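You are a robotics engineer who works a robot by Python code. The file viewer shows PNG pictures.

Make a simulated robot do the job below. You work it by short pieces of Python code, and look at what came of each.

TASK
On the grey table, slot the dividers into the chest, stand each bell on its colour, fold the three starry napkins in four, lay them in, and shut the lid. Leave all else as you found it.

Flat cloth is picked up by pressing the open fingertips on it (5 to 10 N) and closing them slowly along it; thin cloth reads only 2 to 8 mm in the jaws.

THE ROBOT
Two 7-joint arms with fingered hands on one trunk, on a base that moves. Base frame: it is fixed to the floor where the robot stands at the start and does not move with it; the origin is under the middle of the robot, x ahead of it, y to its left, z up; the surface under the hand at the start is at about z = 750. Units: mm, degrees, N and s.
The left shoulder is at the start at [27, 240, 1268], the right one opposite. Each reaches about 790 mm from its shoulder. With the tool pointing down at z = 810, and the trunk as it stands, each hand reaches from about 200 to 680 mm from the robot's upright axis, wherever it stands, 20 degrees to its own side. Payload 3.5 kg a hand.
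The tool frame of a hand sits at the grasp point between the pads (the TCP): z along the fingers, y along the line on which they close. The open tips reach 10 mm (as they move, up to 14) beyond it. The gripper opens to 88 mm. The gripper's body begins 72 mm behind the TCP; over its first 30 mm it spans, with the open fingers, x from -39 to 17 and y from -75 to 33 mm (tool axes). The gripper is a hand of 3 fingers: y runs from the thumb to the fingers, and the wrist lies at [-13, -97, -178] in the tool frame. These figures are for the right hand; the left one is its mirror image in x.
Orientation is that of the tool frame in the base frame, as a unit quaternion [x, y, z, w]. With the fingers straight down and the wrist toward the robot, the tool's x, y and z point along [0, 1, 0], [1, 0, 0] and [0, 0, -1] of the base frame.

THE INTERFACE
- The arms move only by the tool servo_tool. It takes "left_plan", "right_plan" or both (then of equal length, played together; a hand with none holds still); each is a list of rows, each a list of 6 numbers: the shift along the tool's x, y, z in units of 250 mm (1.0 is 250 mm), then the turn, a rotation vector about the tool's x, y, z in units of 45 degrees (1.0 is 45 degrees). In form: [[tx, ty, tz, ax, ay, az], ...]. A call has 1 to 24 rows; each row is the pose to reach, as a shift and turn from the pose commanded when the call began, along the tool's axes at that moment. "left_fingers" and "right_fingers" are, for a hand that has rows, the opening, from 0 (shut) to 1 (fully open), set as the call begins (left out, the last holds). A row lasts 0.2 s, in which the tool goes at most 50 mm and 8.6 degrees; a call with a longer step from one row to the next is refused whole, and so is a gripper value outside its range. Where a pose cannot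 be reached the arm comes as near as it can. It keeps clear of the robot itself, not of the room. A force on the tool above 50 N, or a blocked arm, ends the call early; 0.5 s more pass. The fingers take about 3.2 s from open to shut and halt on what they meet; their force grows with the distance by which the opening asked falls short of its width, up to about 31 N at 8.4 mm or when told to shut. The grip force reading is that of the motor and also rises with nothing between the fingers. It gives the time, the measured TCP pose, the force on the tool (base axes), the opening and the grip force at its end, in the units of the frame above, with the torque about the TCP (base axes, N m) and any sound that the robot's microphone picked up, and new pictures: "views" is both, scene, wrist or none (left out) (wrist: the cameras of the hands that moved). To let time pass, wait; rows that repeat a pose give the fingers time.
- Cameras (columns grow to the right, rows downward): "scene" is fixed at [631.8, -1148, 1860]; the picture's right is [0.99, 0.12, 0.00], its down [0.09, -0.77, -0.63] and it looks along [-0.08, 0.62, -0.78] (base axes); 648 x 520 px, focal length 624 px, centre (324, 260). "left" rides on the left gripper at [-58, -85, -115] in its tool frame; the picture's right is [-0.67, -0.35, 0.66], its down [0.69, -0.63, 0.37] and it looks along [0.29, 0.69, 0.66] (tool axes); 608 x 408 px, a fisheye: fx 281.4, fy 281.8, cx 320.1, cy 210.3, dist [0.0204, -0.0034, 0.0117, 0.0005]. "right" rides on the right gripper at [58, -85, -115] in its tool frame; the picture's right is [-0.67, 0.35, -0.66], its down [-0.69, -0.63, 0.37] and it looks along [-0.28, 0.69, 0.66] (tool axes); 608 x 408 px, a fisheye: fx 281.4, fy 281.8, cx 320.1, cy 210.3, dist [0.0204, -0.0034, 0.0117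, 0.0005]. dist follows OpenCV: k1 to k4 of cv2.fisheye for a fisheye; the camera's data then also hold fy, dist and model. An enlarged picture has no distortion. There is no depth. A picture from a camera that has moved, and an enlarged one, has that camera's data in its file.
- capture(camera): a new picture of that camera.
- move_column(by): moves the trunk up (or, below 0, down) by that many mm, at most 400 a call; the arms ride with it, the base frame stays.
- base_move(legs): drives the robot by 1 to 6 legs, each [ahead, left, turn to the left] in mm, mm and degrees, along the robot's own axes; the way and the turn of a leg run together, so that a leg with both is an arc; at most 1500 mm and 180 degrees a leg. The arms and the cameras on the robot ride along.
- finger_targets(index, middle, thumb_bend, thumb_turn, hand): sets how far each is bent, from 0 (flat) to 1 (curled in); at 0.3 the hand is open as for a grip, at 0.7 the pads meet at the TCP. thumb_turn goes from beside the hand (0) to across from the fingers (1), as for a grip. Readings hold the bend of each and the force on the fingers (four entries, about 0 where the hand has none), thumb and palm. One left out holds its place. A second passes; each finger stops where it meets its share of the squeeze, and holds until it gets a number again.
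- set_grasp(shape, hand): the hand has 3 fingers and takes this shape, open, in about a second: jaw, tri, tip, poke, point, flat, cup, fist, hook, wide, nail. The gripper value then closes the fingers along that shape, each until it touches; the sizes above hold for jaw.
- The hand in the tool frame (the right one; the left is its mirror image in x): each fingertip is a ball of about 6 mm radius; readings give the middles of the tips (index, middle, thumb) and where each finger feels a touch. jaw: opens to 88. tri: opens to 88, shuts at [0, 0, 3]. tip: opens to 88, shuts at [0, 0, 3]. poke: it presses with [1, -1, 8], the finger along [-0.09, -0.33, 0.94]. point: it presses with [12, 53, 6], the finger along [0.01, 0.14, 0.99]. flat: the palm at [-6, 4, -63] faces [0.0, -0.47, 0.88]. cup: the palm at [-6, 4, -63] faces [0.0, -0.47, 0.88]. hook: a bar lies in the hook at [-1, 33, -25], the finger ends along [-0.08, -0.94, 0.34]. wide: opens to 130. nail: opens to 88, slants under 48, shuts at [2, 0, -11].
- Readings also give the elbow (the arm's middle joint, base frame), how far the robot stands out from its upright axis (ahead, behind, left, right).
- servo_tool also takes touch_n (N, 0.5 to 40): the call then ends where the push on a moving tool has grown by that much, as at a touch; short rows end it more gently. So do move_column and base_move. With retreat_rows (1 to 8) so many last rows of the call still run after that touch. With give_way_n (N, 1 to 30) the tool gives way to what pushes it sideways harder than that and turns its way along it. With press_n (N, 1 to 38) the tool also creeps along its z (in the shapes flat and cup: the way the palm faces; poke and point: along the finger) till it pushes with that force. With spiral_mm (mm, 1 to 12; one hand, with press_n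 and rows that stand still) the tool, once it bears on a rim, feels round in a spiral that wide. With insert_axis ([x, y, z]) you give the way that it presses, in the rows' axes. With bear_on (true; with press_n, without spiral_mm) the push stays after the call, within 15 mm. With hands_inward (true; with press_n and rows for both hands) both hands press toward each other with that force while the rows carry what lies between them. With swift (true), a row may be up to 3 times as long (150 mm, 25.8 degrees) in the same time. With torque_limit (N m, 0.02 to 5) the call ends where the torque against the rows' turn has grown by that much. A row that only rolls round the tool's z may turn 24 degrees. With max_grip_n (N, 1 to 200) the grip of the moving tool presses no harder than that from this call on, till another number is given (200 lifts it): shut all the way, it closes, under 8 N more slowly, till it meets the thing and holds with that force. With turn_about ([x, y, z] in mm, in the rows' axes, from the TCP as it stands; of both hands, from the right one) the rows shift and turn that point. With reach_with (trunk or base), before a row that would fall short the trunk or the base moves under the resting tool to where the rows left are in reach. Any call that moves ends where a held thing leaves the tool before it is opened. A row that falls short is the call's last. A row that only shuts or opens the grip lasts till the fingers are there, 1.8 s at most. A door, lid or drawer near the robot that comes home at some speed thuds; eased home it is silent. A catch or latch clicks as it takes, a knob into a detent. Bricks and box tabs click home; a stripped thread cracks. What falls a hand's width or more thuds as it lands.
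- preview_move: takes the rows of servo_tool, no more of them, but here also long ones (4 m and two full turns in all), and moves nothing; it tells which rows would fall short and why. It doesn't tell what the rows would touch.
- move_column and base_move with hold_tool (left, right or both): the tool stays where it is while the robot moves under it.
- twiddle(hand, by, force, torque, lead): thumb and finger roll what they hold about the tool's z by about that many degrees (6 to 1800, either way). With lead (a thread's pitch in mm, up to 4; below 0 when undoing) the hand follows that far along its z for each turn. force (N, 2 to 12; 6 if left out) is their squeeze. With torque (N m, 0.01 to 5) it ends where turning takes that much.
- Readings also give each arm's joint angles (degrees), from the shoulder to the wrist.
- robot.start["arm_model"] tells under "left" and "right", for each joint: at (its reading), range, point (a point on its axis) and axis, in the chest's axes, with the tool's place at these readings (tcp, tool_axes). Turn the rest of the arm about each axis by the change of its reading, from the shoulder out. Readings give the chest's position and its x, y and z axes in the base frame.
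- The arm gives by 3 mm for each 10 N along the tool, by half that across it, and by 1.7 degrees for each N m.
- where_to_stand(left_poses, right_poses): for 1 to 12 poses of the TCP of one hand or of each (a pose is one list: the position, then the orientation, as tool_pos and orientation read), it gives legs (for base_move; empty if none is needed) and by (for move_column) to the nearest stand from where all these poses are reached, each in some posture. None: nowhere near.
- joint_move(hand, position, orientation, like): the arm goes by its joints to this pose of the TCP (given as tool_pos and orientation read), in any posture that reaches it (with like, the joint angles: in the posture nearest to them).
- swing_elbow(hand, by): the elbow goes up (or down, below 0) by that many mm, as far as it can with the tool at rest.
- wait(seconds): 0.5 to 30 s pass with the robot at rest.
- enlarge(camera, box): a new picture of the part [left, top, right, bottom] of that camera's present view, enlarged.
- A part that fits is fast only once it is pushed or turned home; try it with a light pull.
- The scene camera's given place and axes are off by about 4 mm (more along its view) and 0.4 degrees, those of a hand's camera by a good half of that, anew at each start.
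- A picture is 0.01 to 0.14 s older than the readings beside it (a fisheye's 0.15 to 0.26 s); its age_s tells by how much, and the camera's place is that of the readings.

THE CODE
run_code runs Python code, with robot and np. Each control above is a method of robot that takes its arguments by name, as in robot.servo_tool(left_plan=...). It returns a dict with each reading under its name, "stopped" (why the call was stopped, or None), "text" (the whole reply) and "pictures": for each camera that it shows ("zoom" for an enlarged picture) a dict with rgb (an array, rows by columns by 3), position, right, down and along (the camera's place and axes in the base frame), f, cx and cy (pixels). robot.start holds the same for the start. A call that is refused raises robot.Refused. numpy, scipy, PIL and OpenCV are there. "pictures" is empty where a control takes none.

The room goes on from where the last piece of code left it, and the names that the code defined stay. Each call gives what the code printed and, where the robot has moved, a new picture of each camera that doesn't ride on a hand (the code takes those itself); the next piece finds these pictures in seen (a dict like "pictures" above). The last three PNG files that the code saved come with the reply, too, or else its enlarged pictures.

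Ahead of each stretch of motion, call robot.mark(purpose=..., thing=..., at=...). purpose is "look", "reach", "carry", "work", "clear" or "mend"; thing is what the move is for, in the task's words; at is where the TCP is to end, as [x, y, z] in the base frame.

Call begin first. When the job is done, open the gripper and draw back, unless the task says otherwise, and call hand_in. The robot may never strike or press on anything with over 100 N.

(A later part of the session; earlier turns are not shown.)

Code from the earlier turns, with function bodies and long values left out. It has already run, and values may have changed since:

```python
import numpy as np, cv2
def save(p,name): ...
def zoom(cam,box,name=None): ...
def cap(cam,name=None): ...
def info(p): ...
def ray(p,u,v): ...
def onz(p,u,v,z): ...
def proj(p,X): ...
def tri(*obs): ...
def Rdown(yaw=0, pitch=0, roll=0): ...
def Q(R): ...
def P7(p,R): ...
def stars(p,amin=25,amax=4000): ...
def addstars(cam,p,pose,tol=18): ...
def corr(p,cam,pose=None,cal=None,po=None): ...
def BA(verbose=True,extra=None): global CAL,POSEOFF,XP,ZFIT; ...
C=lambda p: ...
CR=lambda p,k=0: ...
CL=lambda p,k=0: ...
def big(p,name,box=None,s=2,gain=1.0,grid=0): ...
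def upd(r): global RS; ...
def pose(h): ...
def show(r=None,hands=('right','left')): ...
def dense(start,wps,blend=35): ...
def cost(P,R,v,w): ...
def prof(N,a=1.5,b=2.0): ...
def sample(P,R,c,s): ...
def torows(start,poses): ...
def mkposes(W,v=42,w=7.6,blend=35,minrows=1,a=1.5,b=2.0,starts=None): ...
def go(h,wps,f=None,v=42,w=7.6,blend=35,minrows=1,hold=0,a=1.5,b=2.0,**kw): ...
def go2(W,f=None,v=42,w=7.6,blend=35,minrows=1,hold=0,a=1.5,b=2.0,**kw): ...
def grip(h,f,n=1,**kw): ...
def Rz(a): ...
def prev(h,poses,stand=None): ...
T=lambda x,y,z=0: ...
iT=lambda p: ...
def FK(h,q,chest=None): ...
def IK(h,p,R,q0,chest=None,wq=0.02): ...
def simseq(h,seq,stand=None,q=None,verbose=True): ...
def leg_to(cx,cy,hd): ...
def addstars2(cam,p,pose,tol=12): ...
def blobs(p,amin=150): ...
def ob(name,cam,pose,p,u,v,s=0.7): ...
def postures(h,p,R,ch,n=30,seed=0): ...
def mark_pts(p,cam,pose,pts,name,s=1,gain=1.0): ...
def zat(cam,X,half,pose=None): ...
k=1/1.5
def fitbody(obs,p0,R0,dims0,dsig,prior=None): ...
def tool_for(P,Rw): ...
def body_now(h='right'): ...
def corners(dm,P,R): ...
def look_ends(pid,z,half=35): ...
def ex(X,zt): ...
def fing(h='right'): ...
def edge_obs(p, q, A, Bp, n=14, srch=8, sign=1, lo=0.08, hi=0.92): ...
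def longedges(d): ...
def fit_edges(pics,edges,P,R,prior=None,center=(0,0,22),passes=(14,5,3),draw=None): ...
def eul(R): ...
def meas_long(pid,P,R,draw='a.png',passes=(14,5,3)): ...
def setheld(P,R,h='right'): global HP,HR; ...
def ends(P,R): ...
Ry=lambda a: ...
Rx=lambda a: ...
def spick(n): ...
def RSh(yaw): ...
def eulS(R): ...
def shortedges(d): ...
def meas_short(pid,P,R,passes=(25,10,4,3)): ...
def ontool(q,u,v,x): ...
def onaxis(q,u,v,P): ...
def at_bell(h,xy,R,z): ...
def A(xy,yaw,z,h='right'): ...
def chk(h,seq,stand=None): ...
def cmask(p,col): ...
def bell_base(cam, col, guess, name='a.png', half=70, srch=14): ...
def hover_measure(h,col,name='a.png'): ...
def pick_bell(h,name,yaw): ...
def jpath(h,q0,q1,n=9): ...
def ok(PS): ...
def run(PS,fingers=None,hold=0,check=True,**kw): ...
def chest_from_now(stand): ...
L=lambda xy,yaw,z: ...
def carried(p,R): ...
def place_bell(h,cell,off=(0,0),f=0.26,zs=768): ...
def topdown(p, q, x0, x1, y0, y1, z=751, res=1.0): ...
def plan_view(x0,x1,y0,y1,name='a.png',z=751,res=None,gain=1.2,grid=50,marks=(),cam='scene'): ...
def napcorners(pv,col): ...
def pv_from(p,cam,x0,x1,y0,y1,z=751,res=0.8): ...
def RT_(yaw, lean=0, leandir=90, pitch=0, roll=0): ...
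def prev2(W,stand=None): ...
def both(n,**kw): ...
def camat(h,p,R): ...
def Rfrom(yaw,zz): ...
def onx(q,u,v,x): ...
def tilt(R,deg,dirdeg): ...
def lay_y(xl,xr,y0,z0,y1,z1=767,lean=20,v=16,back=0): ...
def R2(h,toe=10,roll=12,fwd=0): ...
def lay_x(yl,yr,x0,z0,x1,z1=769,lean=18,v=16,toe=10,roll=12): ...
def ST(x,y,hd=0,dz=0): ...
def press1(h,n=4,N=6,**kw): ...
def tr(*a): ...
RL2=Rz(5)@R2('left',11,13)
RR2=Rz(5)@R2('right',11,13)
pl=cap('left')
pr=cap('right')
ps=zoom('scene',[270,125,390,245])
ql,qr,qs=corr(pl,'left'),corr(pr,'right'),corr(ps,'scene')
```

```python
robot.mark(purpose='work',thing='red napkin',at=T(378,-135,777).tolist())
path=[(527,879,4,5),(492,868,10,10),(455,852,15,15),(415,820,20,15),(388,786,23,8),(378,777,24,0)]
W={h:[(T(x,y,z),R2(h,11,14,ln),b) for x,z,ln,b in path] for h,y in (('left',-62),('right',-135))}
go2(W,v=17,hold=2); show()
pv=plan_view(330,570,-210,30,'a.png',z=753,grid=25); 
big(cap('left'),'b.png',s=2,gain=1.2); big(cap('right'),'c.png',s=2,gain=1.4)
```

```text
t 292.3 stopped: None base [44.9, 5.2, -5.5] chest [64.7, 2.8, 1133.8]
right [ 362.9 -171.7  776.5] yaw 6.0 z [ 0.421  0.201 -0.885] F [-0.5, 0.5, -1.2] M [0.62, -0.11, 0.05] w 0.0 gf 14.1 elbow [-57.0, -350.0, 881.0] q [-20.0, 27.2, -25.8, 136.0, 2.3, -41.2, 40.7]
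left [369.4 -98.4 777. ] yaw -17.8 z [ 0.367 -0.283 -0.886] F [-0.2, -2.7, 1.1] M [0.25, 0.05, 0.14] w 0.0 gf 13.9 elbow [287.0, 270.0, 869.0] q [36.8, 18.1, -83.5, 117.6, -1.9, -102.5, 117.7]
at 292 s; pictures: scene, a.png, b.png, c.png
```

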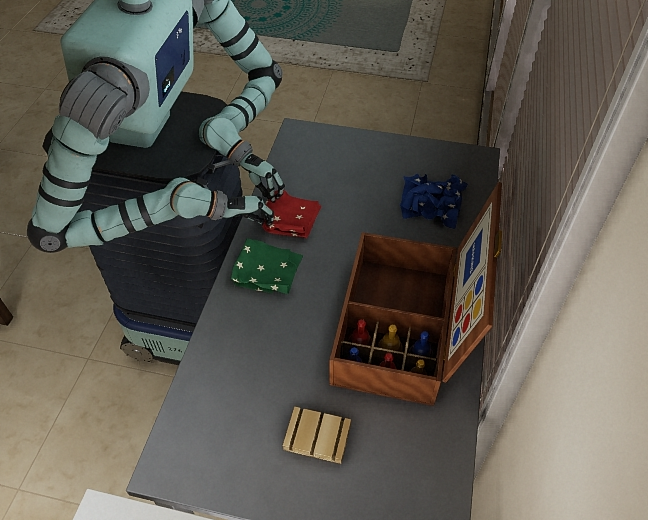

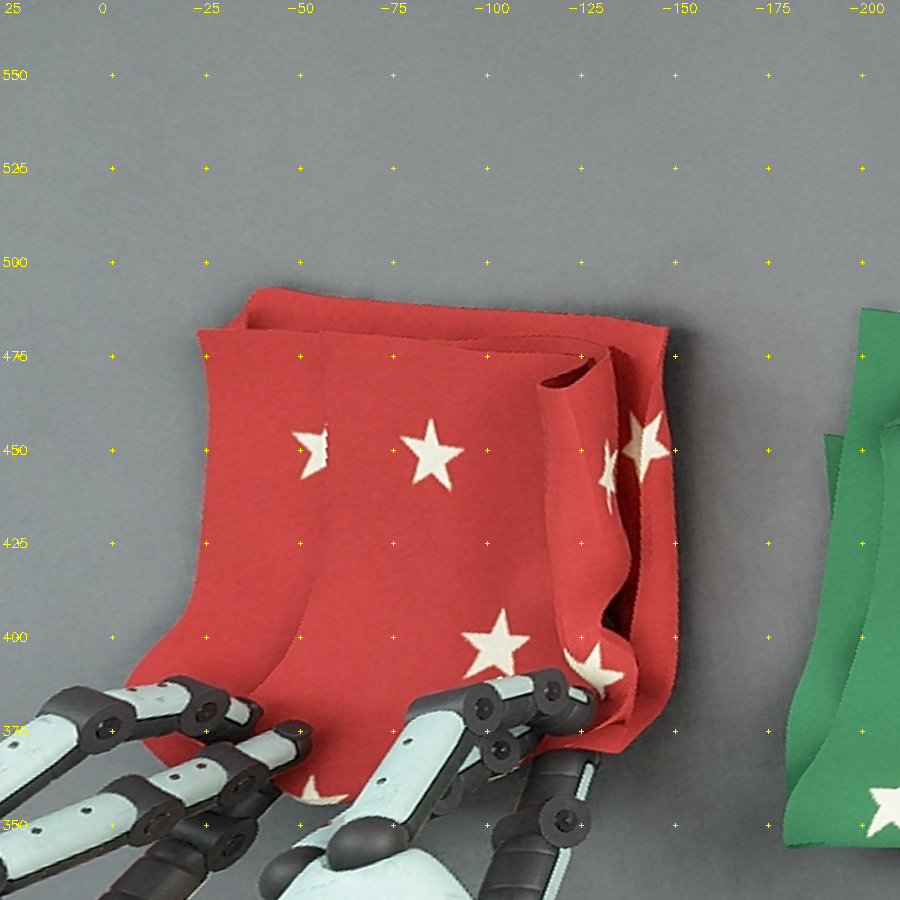

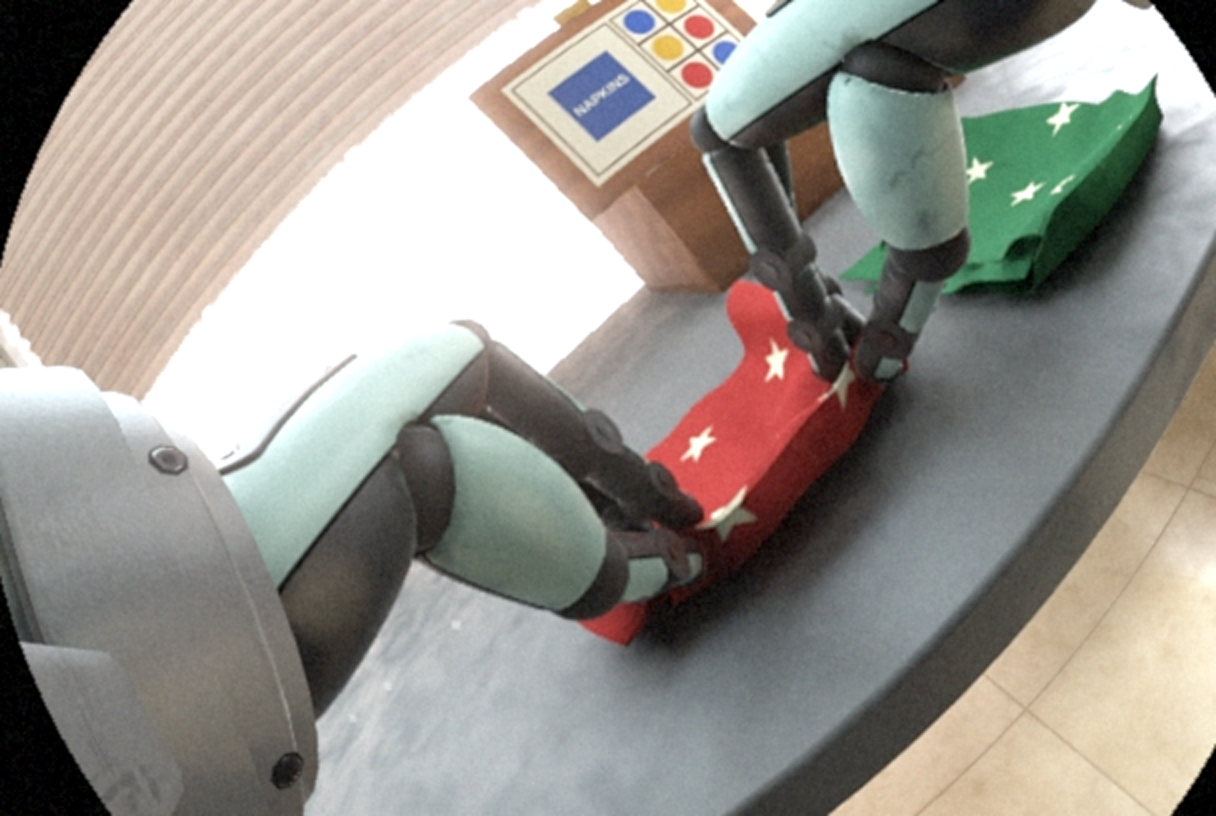

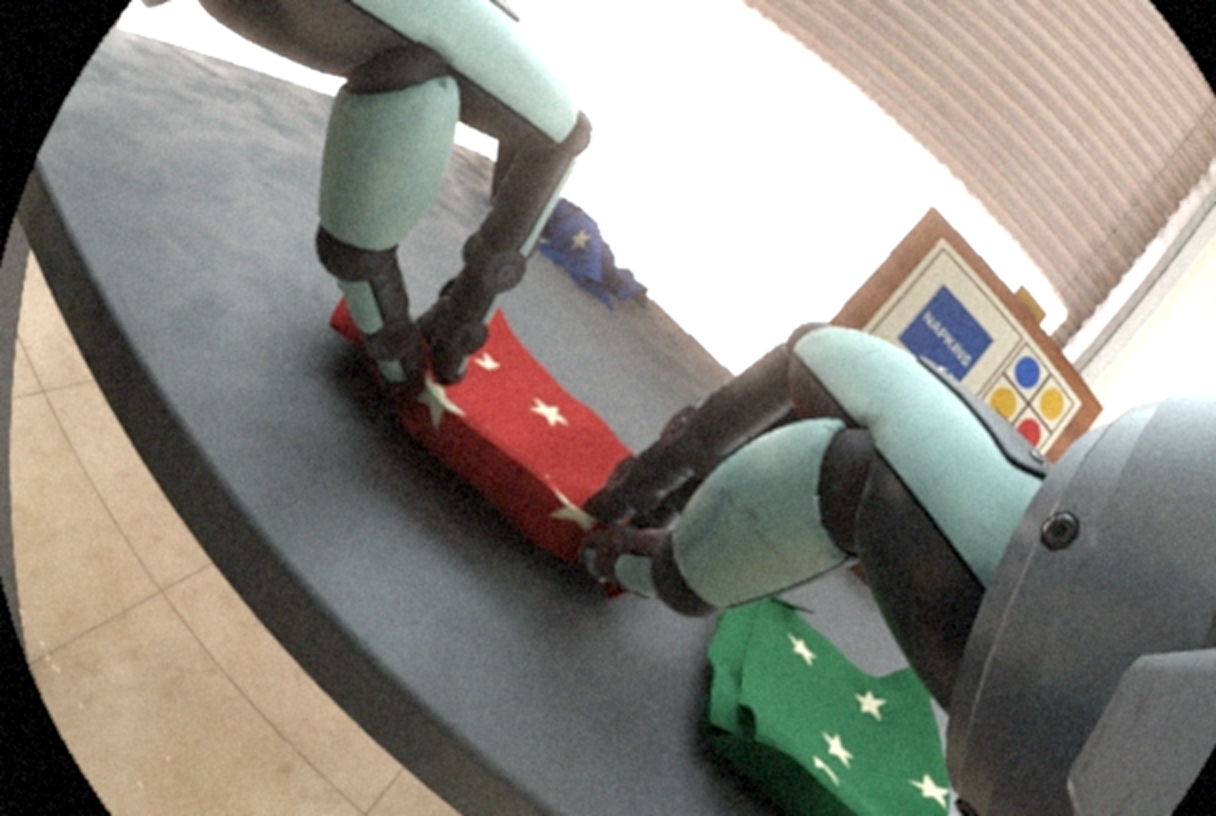

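```python
pv=plan_view(640,870,-75,155,'a.png',z=753,grid=25,gain=2.6); 
ps=zoom('scene',[392,165,475,235]); big(ps,'b.png',s=1.5,gain=2.6,grid=50)
pr=zat('right',T(750,40,760),45); big(pr,'c.png',s=1.5,gain=2.5,grid=50)
```

```text
at 292 s; pictures: a.png, b.png, c.png
```

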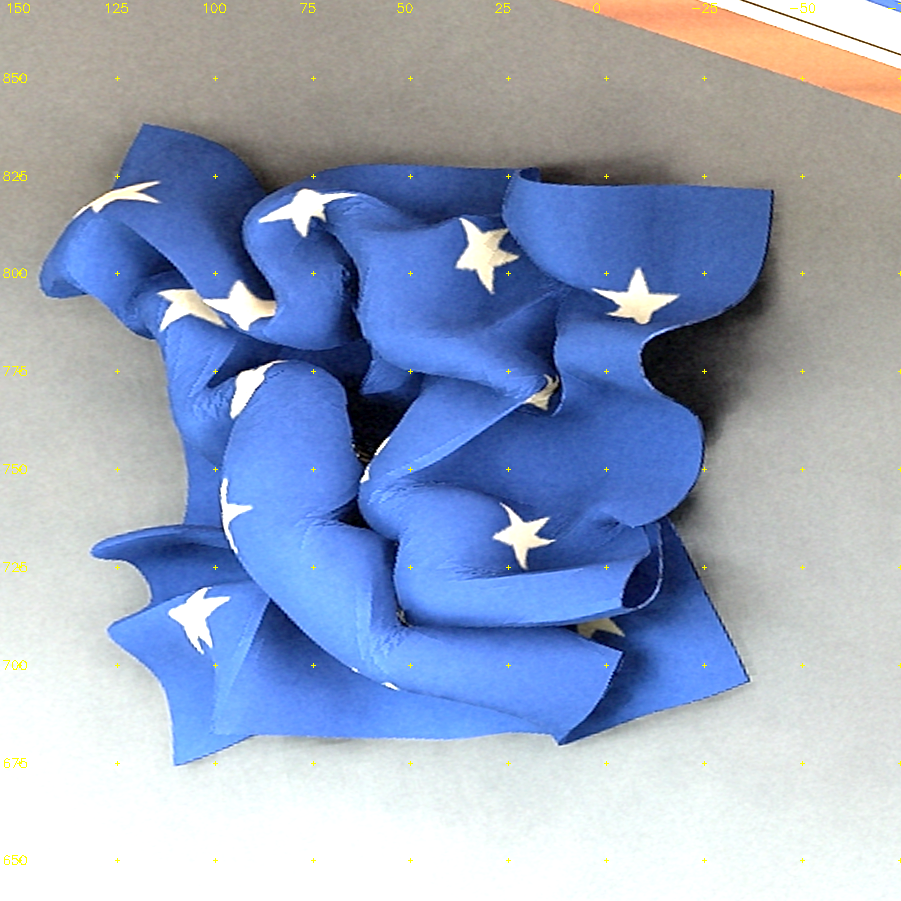

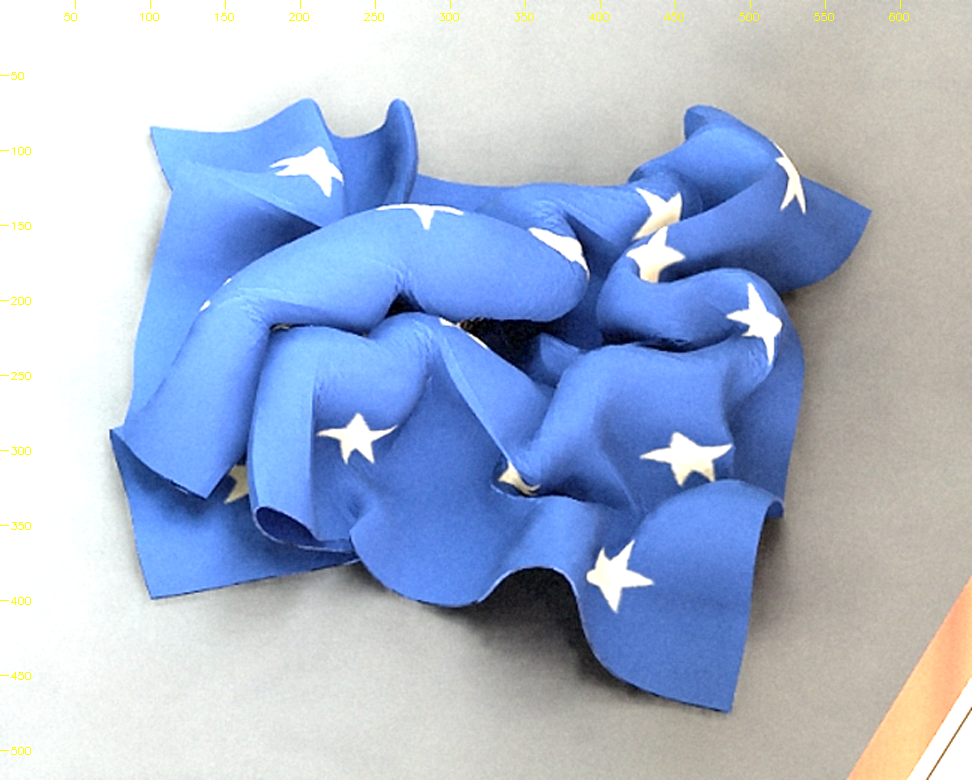

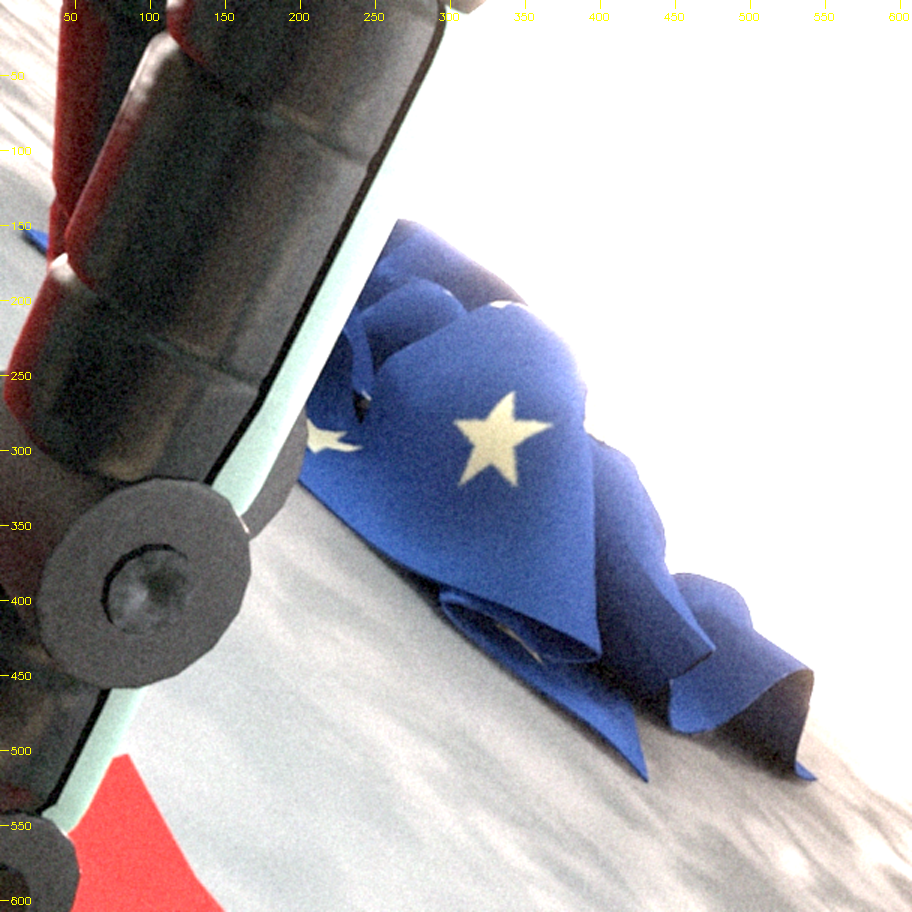

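```python
qs,qr=corr(ps,'scene'),corr(pr,'right')
for n,a,b in [('NR',(151,598),(647,781)),('tube1',(207,497),(600,655)),('tube2',(308,540),(713,652)),('FR',(730,711),(817,778)),('NL',(151,128),(22,230)),('Zfold',(110,430),(440,597))]:
    print(n,tr((qs,a[0]*k,a[1]*k),(qr,b[0]*k,b[1]*k)))
def RB(h,toe=20,lean=28):
    s=1 if h=='right' else -1
    return RT_(s*toe,lean,180+s*toe)
def tcp_for_thumb(X,R,half): return np.array(X)-R@np.array([0,-half,2.6])
HB=16
TB={'left':T(682,103,790),'right':T(700,-28,790)}
robot.mark(purpose='clear',thing='red napkin',at=T(357,-135,776).tolist())
go2({h:[(T(358,y,776),R2(h,11,14,8))] for h,y in (('left',-62),('right',-135))},f={'left':0.3,'right':0.3},minrows=5)
robot.mark(purpose='reach',thing='blue napkin',at=tcp_for_thumb(TB['right'],RB('right'),HB).tolist())
W={'left':[(T(364,-60,800),R2('left',11,14,0),12),(T(450,-10,835),R2('left',13,10,5),40),(T(620,100,835),RB('left',20,24),40),(tcp_for_thumb(TB['left'],RB('left'),HB),RB('left'))],
   'right':[(T(365,-135,798),R2('right',11,14,-5),12),(T(450,-110,835),R2('right',13,10,3),40),(T(635,-40,835),RB('right',20,24),40),(tcp_for_thumb(TB['right'],RB('right'),HB),RB('right'))]}
go2(W,f={'left':0.25,'right':0.25},hold=2); show(); fing('left'); fing('right')
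pl=cap('left'); pr=cap('right')
big(pl,'a.png',s=2,gain=1.5,grid=50); big(pr,'b.png',s=2,gain=1.8,grid=50)
pv=plan_view(320,560,-210,30,'c.png',z=753,grid=25); 
```

```text
NR (array([696., -34., 751.]), [0.0, 0.0])
tube1 (array([704., -11., 760.]), [0.1, 0.1])
tube2 (array([727., -24., 770.]), [2.7, 2.7])
FR (array([822., -41., 751.]), [0.0, 0.0])
NL (array([675., 111., 751.]), [0.1, 0.1])
Zfold (array([680.,  12., 753.]), [0.3, 0.3])
t 296.9 stopped: None base [44.9, 5.2, -5.5] chest [67.4, 3.7, 1134.0]
right [705.9 -93.  799.5] yaw 14.6 z [ 0.451  0.117 -0.885] F [-0.6, -0.6, -1.1] M [0.18, -0.11, -0.04] w 22.0 gf 0.0 elbow [290.0, -285.0, 907.0] q [45.9, 13.9, -30.6, 72.7, 14.2, -41.3, 40.3]
left [699.8  30.5 800. ] yaw -25.5 z [ 0.422 -0.207 -0.883] F [-0.3, -0.7, 0.7] M [-0.09, -0.07, 0.31] w 21.8 gf 0.1 elbow [373.0, 336.0, 966.0] q [53.0, 36.8, -56.4, 83.1, 11.9, -39.5, 74.0]
296.9 [[-4.5, 16.8, 2.8], [9.2, 17.2, 4.4], [-0.5, -17.9, 2.1]] [0.0, 0.1, 0.0, 0.0, 0.0, 0.0] [None, [7.6, 45.8, 9.7], None] 0.1
296.9 [[4.7, 16.9, 4.4], [-8.9, 17.6, 3.0], [0.0, -18.0, 2.6]] [0.0, 0.0, 0.1, 0.0, 0.0, 0.0] [[2.7, 6.8, 2.5], [-7.2, 5.3, 2.4], [-2.0, -4.0, 3.1]] 0.0
at 297 s; pictures: scene, a.png, b.png, c.png
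```

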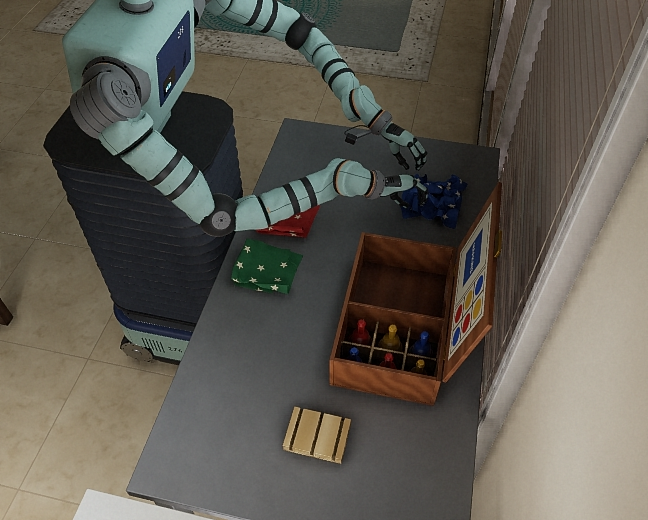

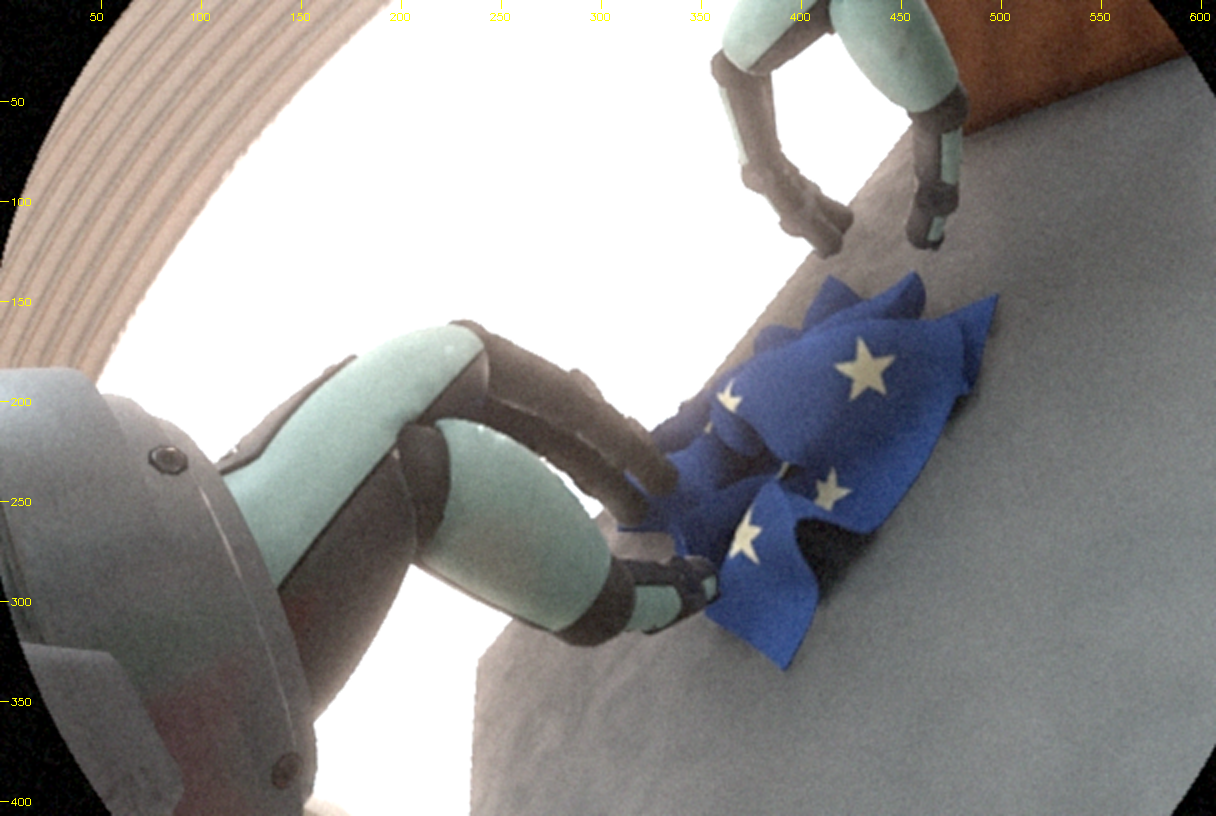

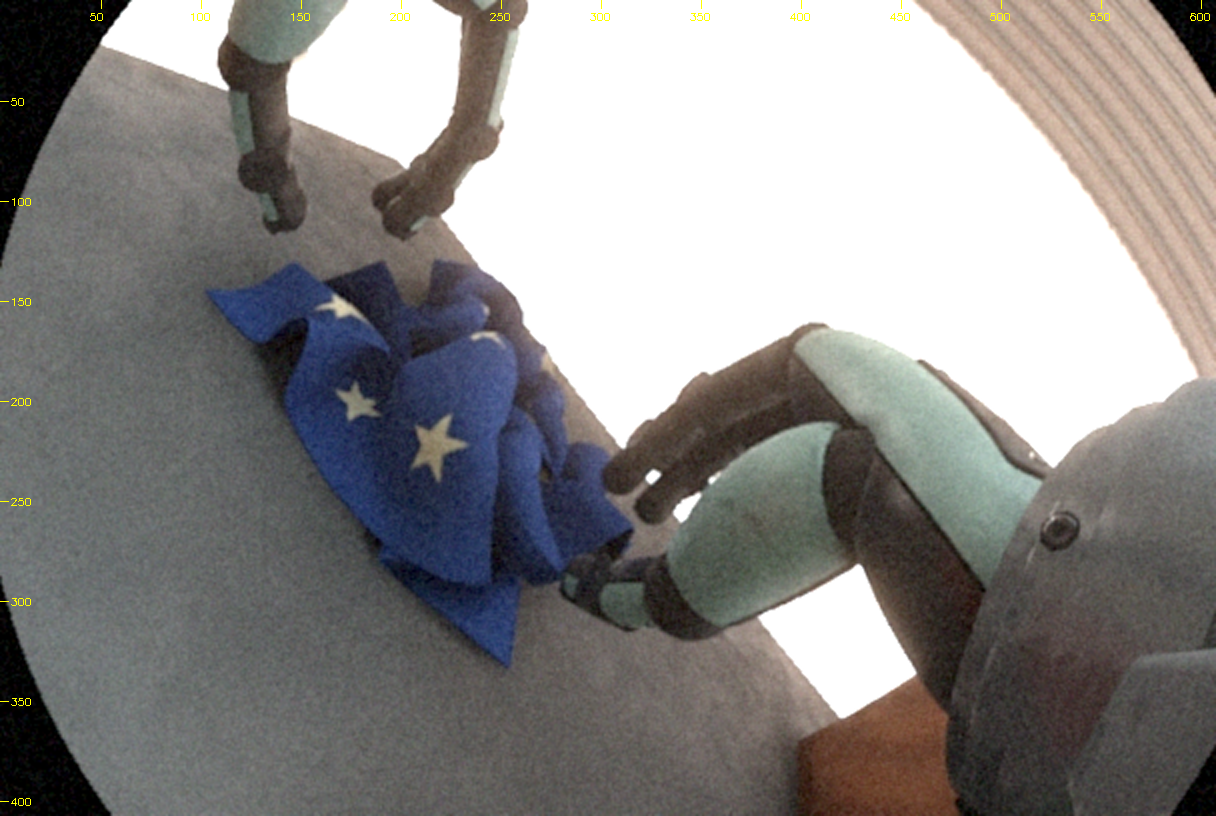

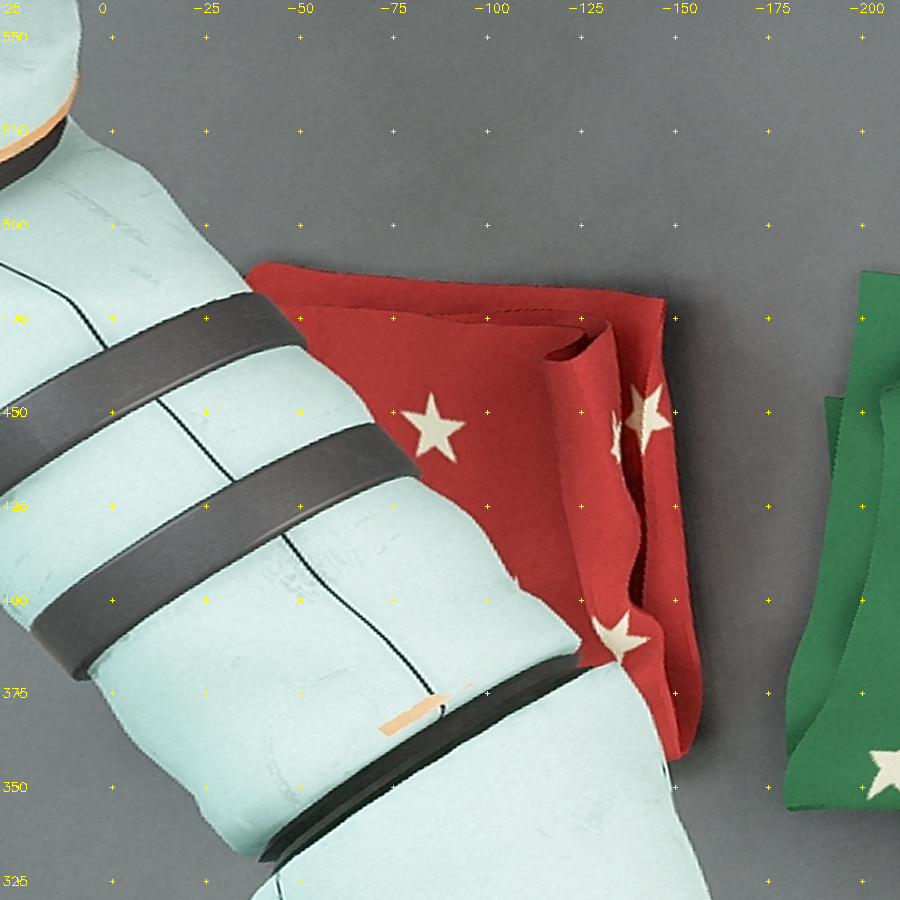

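```python
HB=18
TB={'left':T(684,103.5,761.5),'right':T(699.5,-24.5,761.5)}
robot.mark(purpose='reach',thing='blue napkin',at=tcp_for_thumb(TB['right'],RB('right'),HB).tolist())
go2({h:[(tcp_for_thumb(TB[h],RB(h),HB),RB(h))] for h in TB},v=20)
both(4,press_n=5); show()
def thumb(h): p,R=pose(h); return iT(p+R@np.array([0,-18,2.6])).round(1)
print(thumb('left'),thumb('right'))
big(cap('left'),'a.png',s=2,gain=1.5); big(cap('right'),'b.png',s=2,gain=1.8)
```

```text
t 299.4 stopped: None base [44.9, 5.2, -5.5] chest [66.3, 3.7, 1134.1]
right [710.2 -90.9 767.3] yaw 14.2 z [ 0.458  0.115 -0.881] F [0.3, -0.8, 3.1] M [0.34, -0.12, 0.09] w 22.4 gf 0.0 elbow [289.0, -271.0, 904.0] q [45.8, 11.2, -30.5, 64.9, 7.7, -33.5, 40.4]
left [706.7  26.7 768. ] yaw -25.9 z [ 0.425 -0.198 -0.883] F [-1.0, -0.9, 3.1] M [0.07, -0.13, 0.41] w 22.0 gf 0.0 elbow [369.0, 317.0, 951.0] q [51.7, 32.3, -55.9, 75.1, 5.8, -34.0, 73.4]
[686.7 102.4 757.3] [702.  -24.3 756.5]
at 299 s; pictures: scene, a.png, b.png
```

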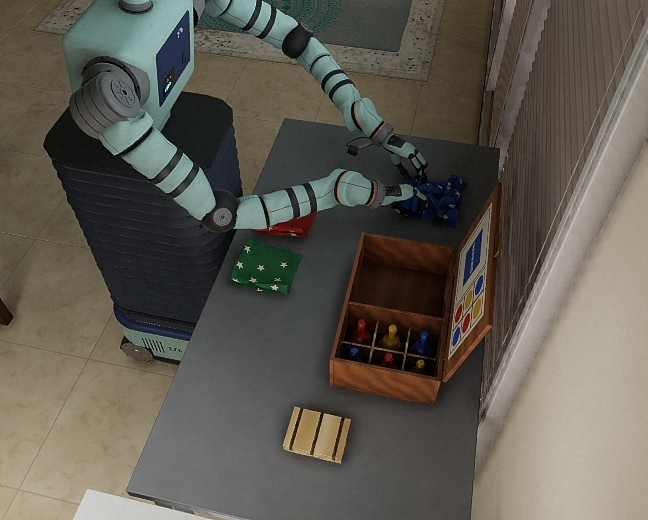

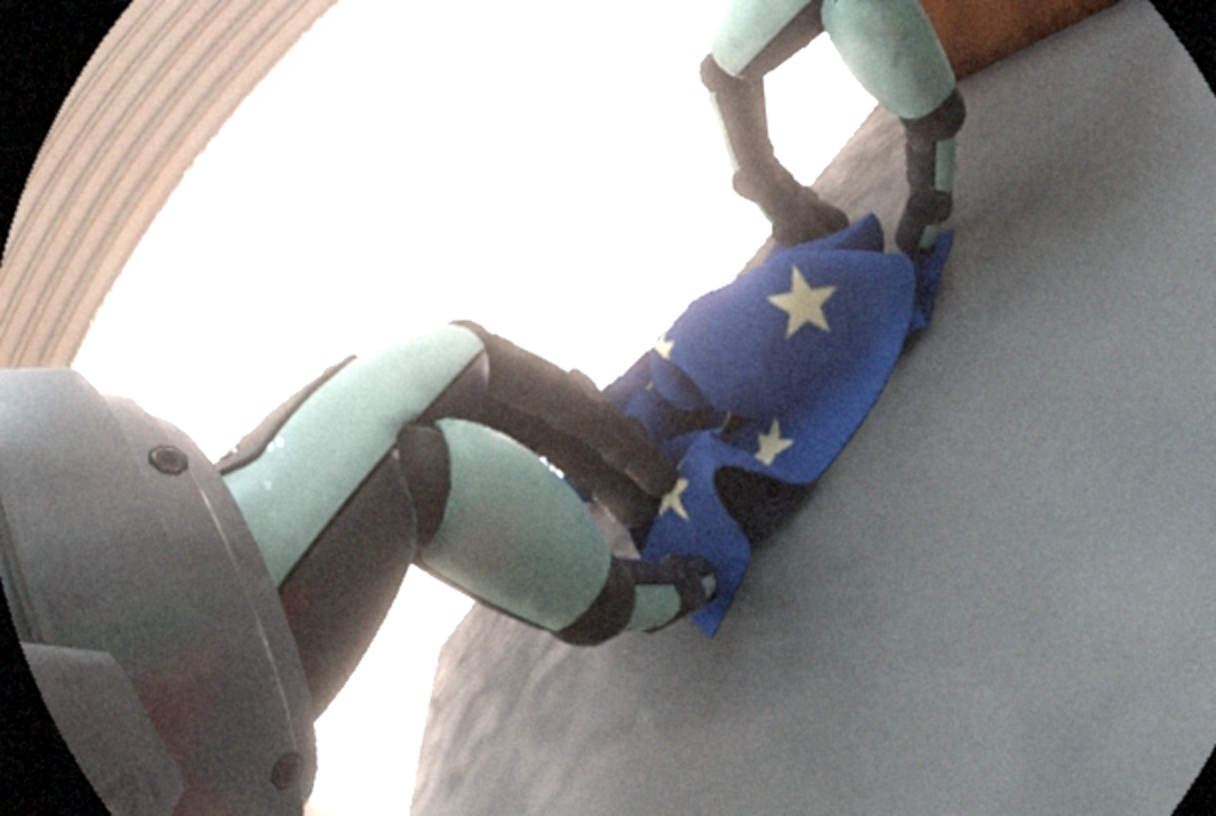

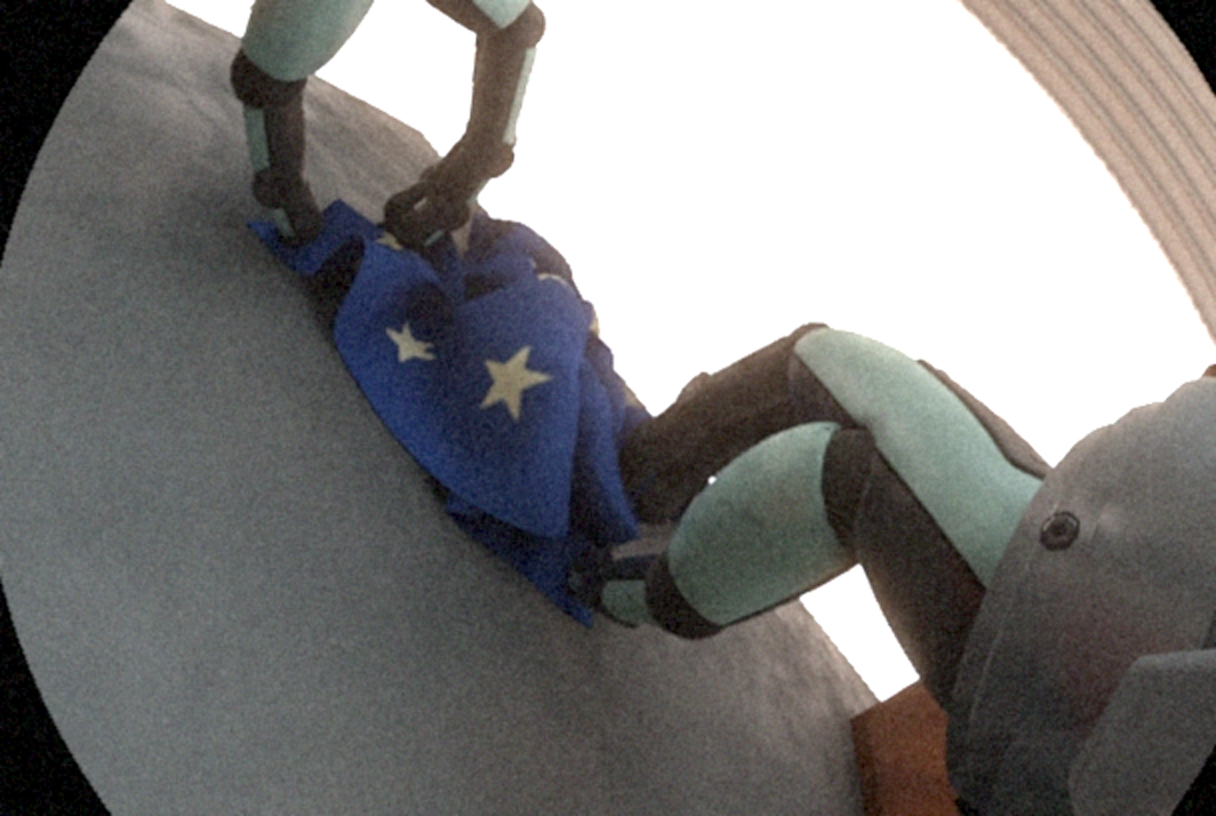

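```python
TB={'left':T(620,207,757.3),'right':T(620,-21,756.5)}
robot.mark(purpose='work',thing='blue napkin',at=tcp_for_thumb(TB['right'],RB('right'),HB).tolist())
go2({h:[(tcp_for_thumb(TB[h],RB(h),HB),RB(h))] for h in TB},v=16,a=3,press_n=5,hold=1); show()
print(thumb('left'),thumb('right'))
big(cap('left'),'a.png',s=2,gain=1.5); big(cap('right'),'b.png',s=2,gain=1.8)
pv=plan_view(560,880,-70,250,'c.png',z=753,gain=2.2); 
```

```text
t 302.3 stopped: None base [45.0, 5.2, -5.5] chest [61.6, 2.7, 1134.4]
right [635.5 -77.5 765.3] yaw 14.0 z [ 0.464  0.119 -0.878] F [7.8, 1.5, 21.6] M [0.26, -0.02, -0.35] w 27.8 gf 3.0 elbow [226.0, -275.0, 863.0] q [32.2, 10.2, -29.8, 84.2, 3.5, -42.7, 41.7]
left [657.  131.4 765.2] yaw -25.7 z [ 0.427 -0.213 -0.879] F [4.2, -7.0, 23.1] M [0.15, 0.09, 0.38] w 28.4 gf 0.2 elbow [313.0, 410.0, 955.0] q [38.4, 48.5, -50.5, 91.2, 3.6, -28.4, 73.2]
[626.8 201.5 754.3] [626.4 -18.4 754.4]
at 304 s; pictures: scene, a.png, b.png, c.png
```

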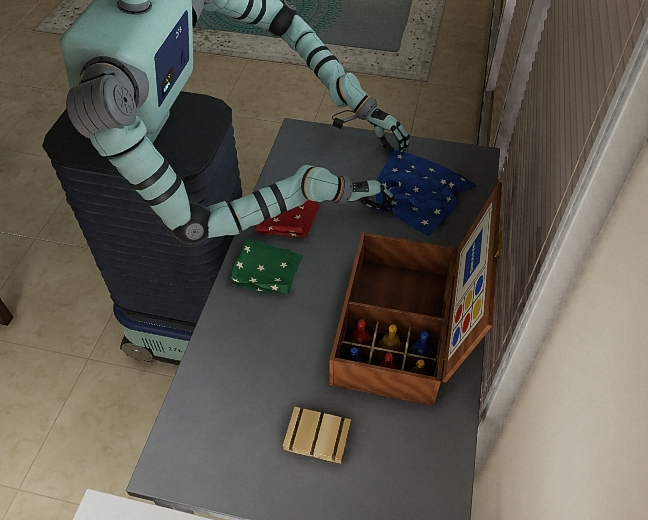

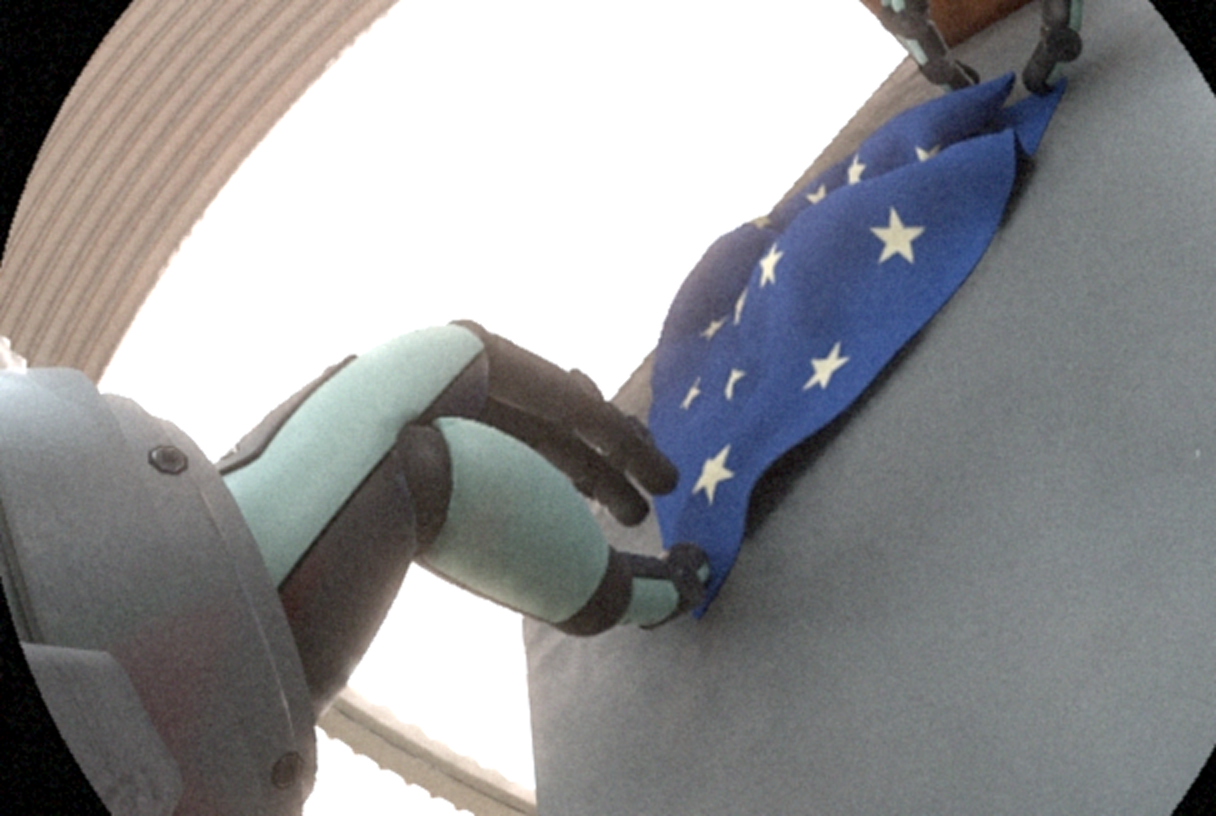

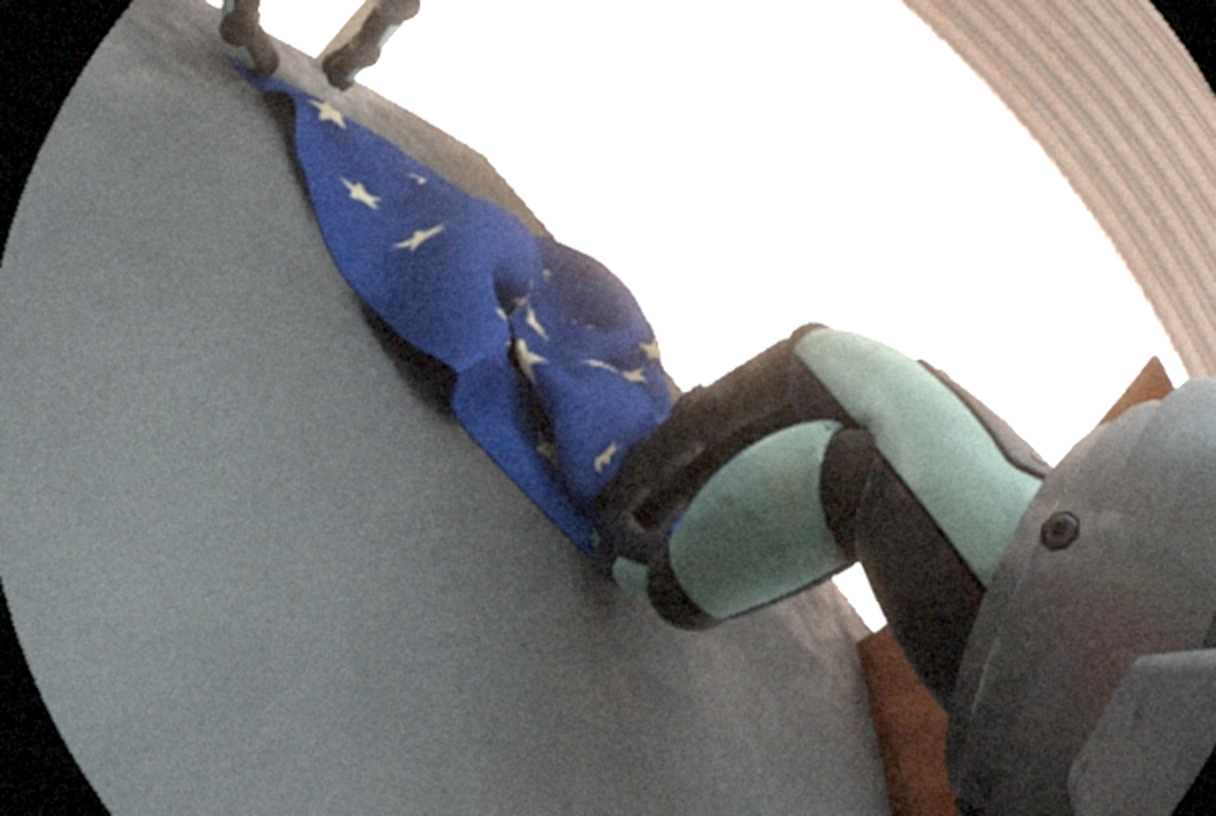

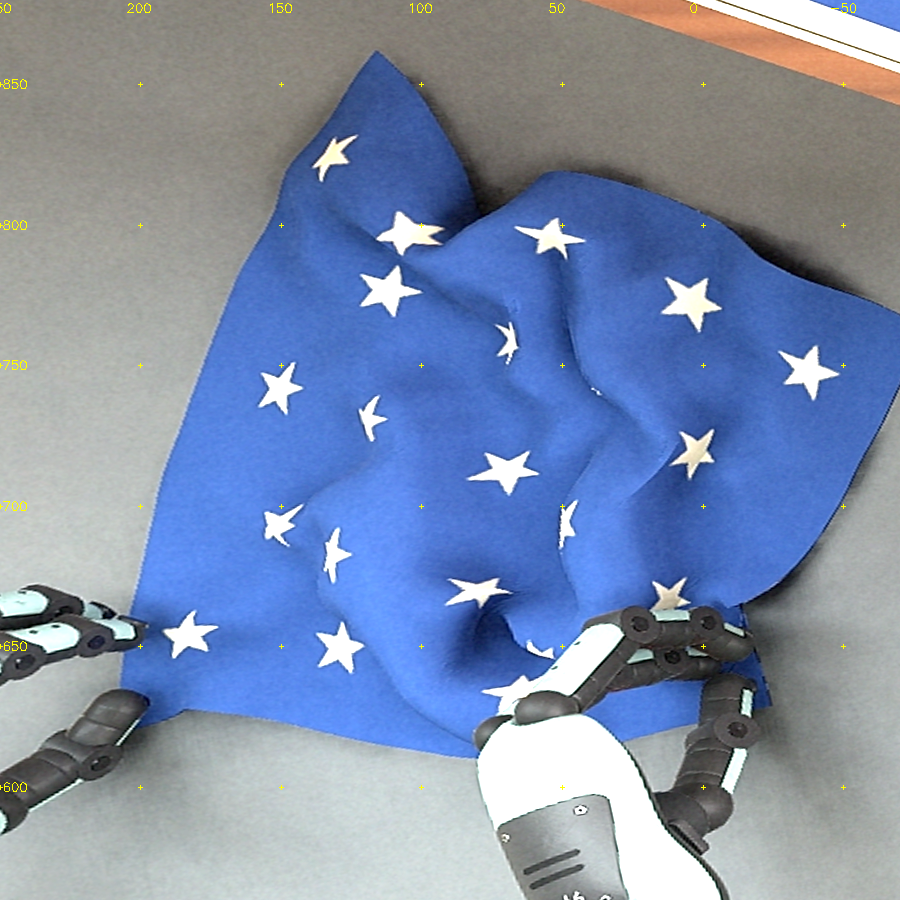

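```python
r=robot.capture(camera='right'); print(r['text'][:1500]); print(list(r.keys()))
big(zoom('right',[255,205,365,315]),'a.png',s=1.5,gain=3)
big(zoom('left',[470,0,570,100]),'b.png',s=1.5,gain=2.5)
big(zat('scene',T(635,-10,760),22),'c.png',s=1.5,gain=2.4)
```

```text
taken
['stopped', 'text', 'taken', 'pictures']
at 305 s; pictures: a.png, b.png, c.png
```

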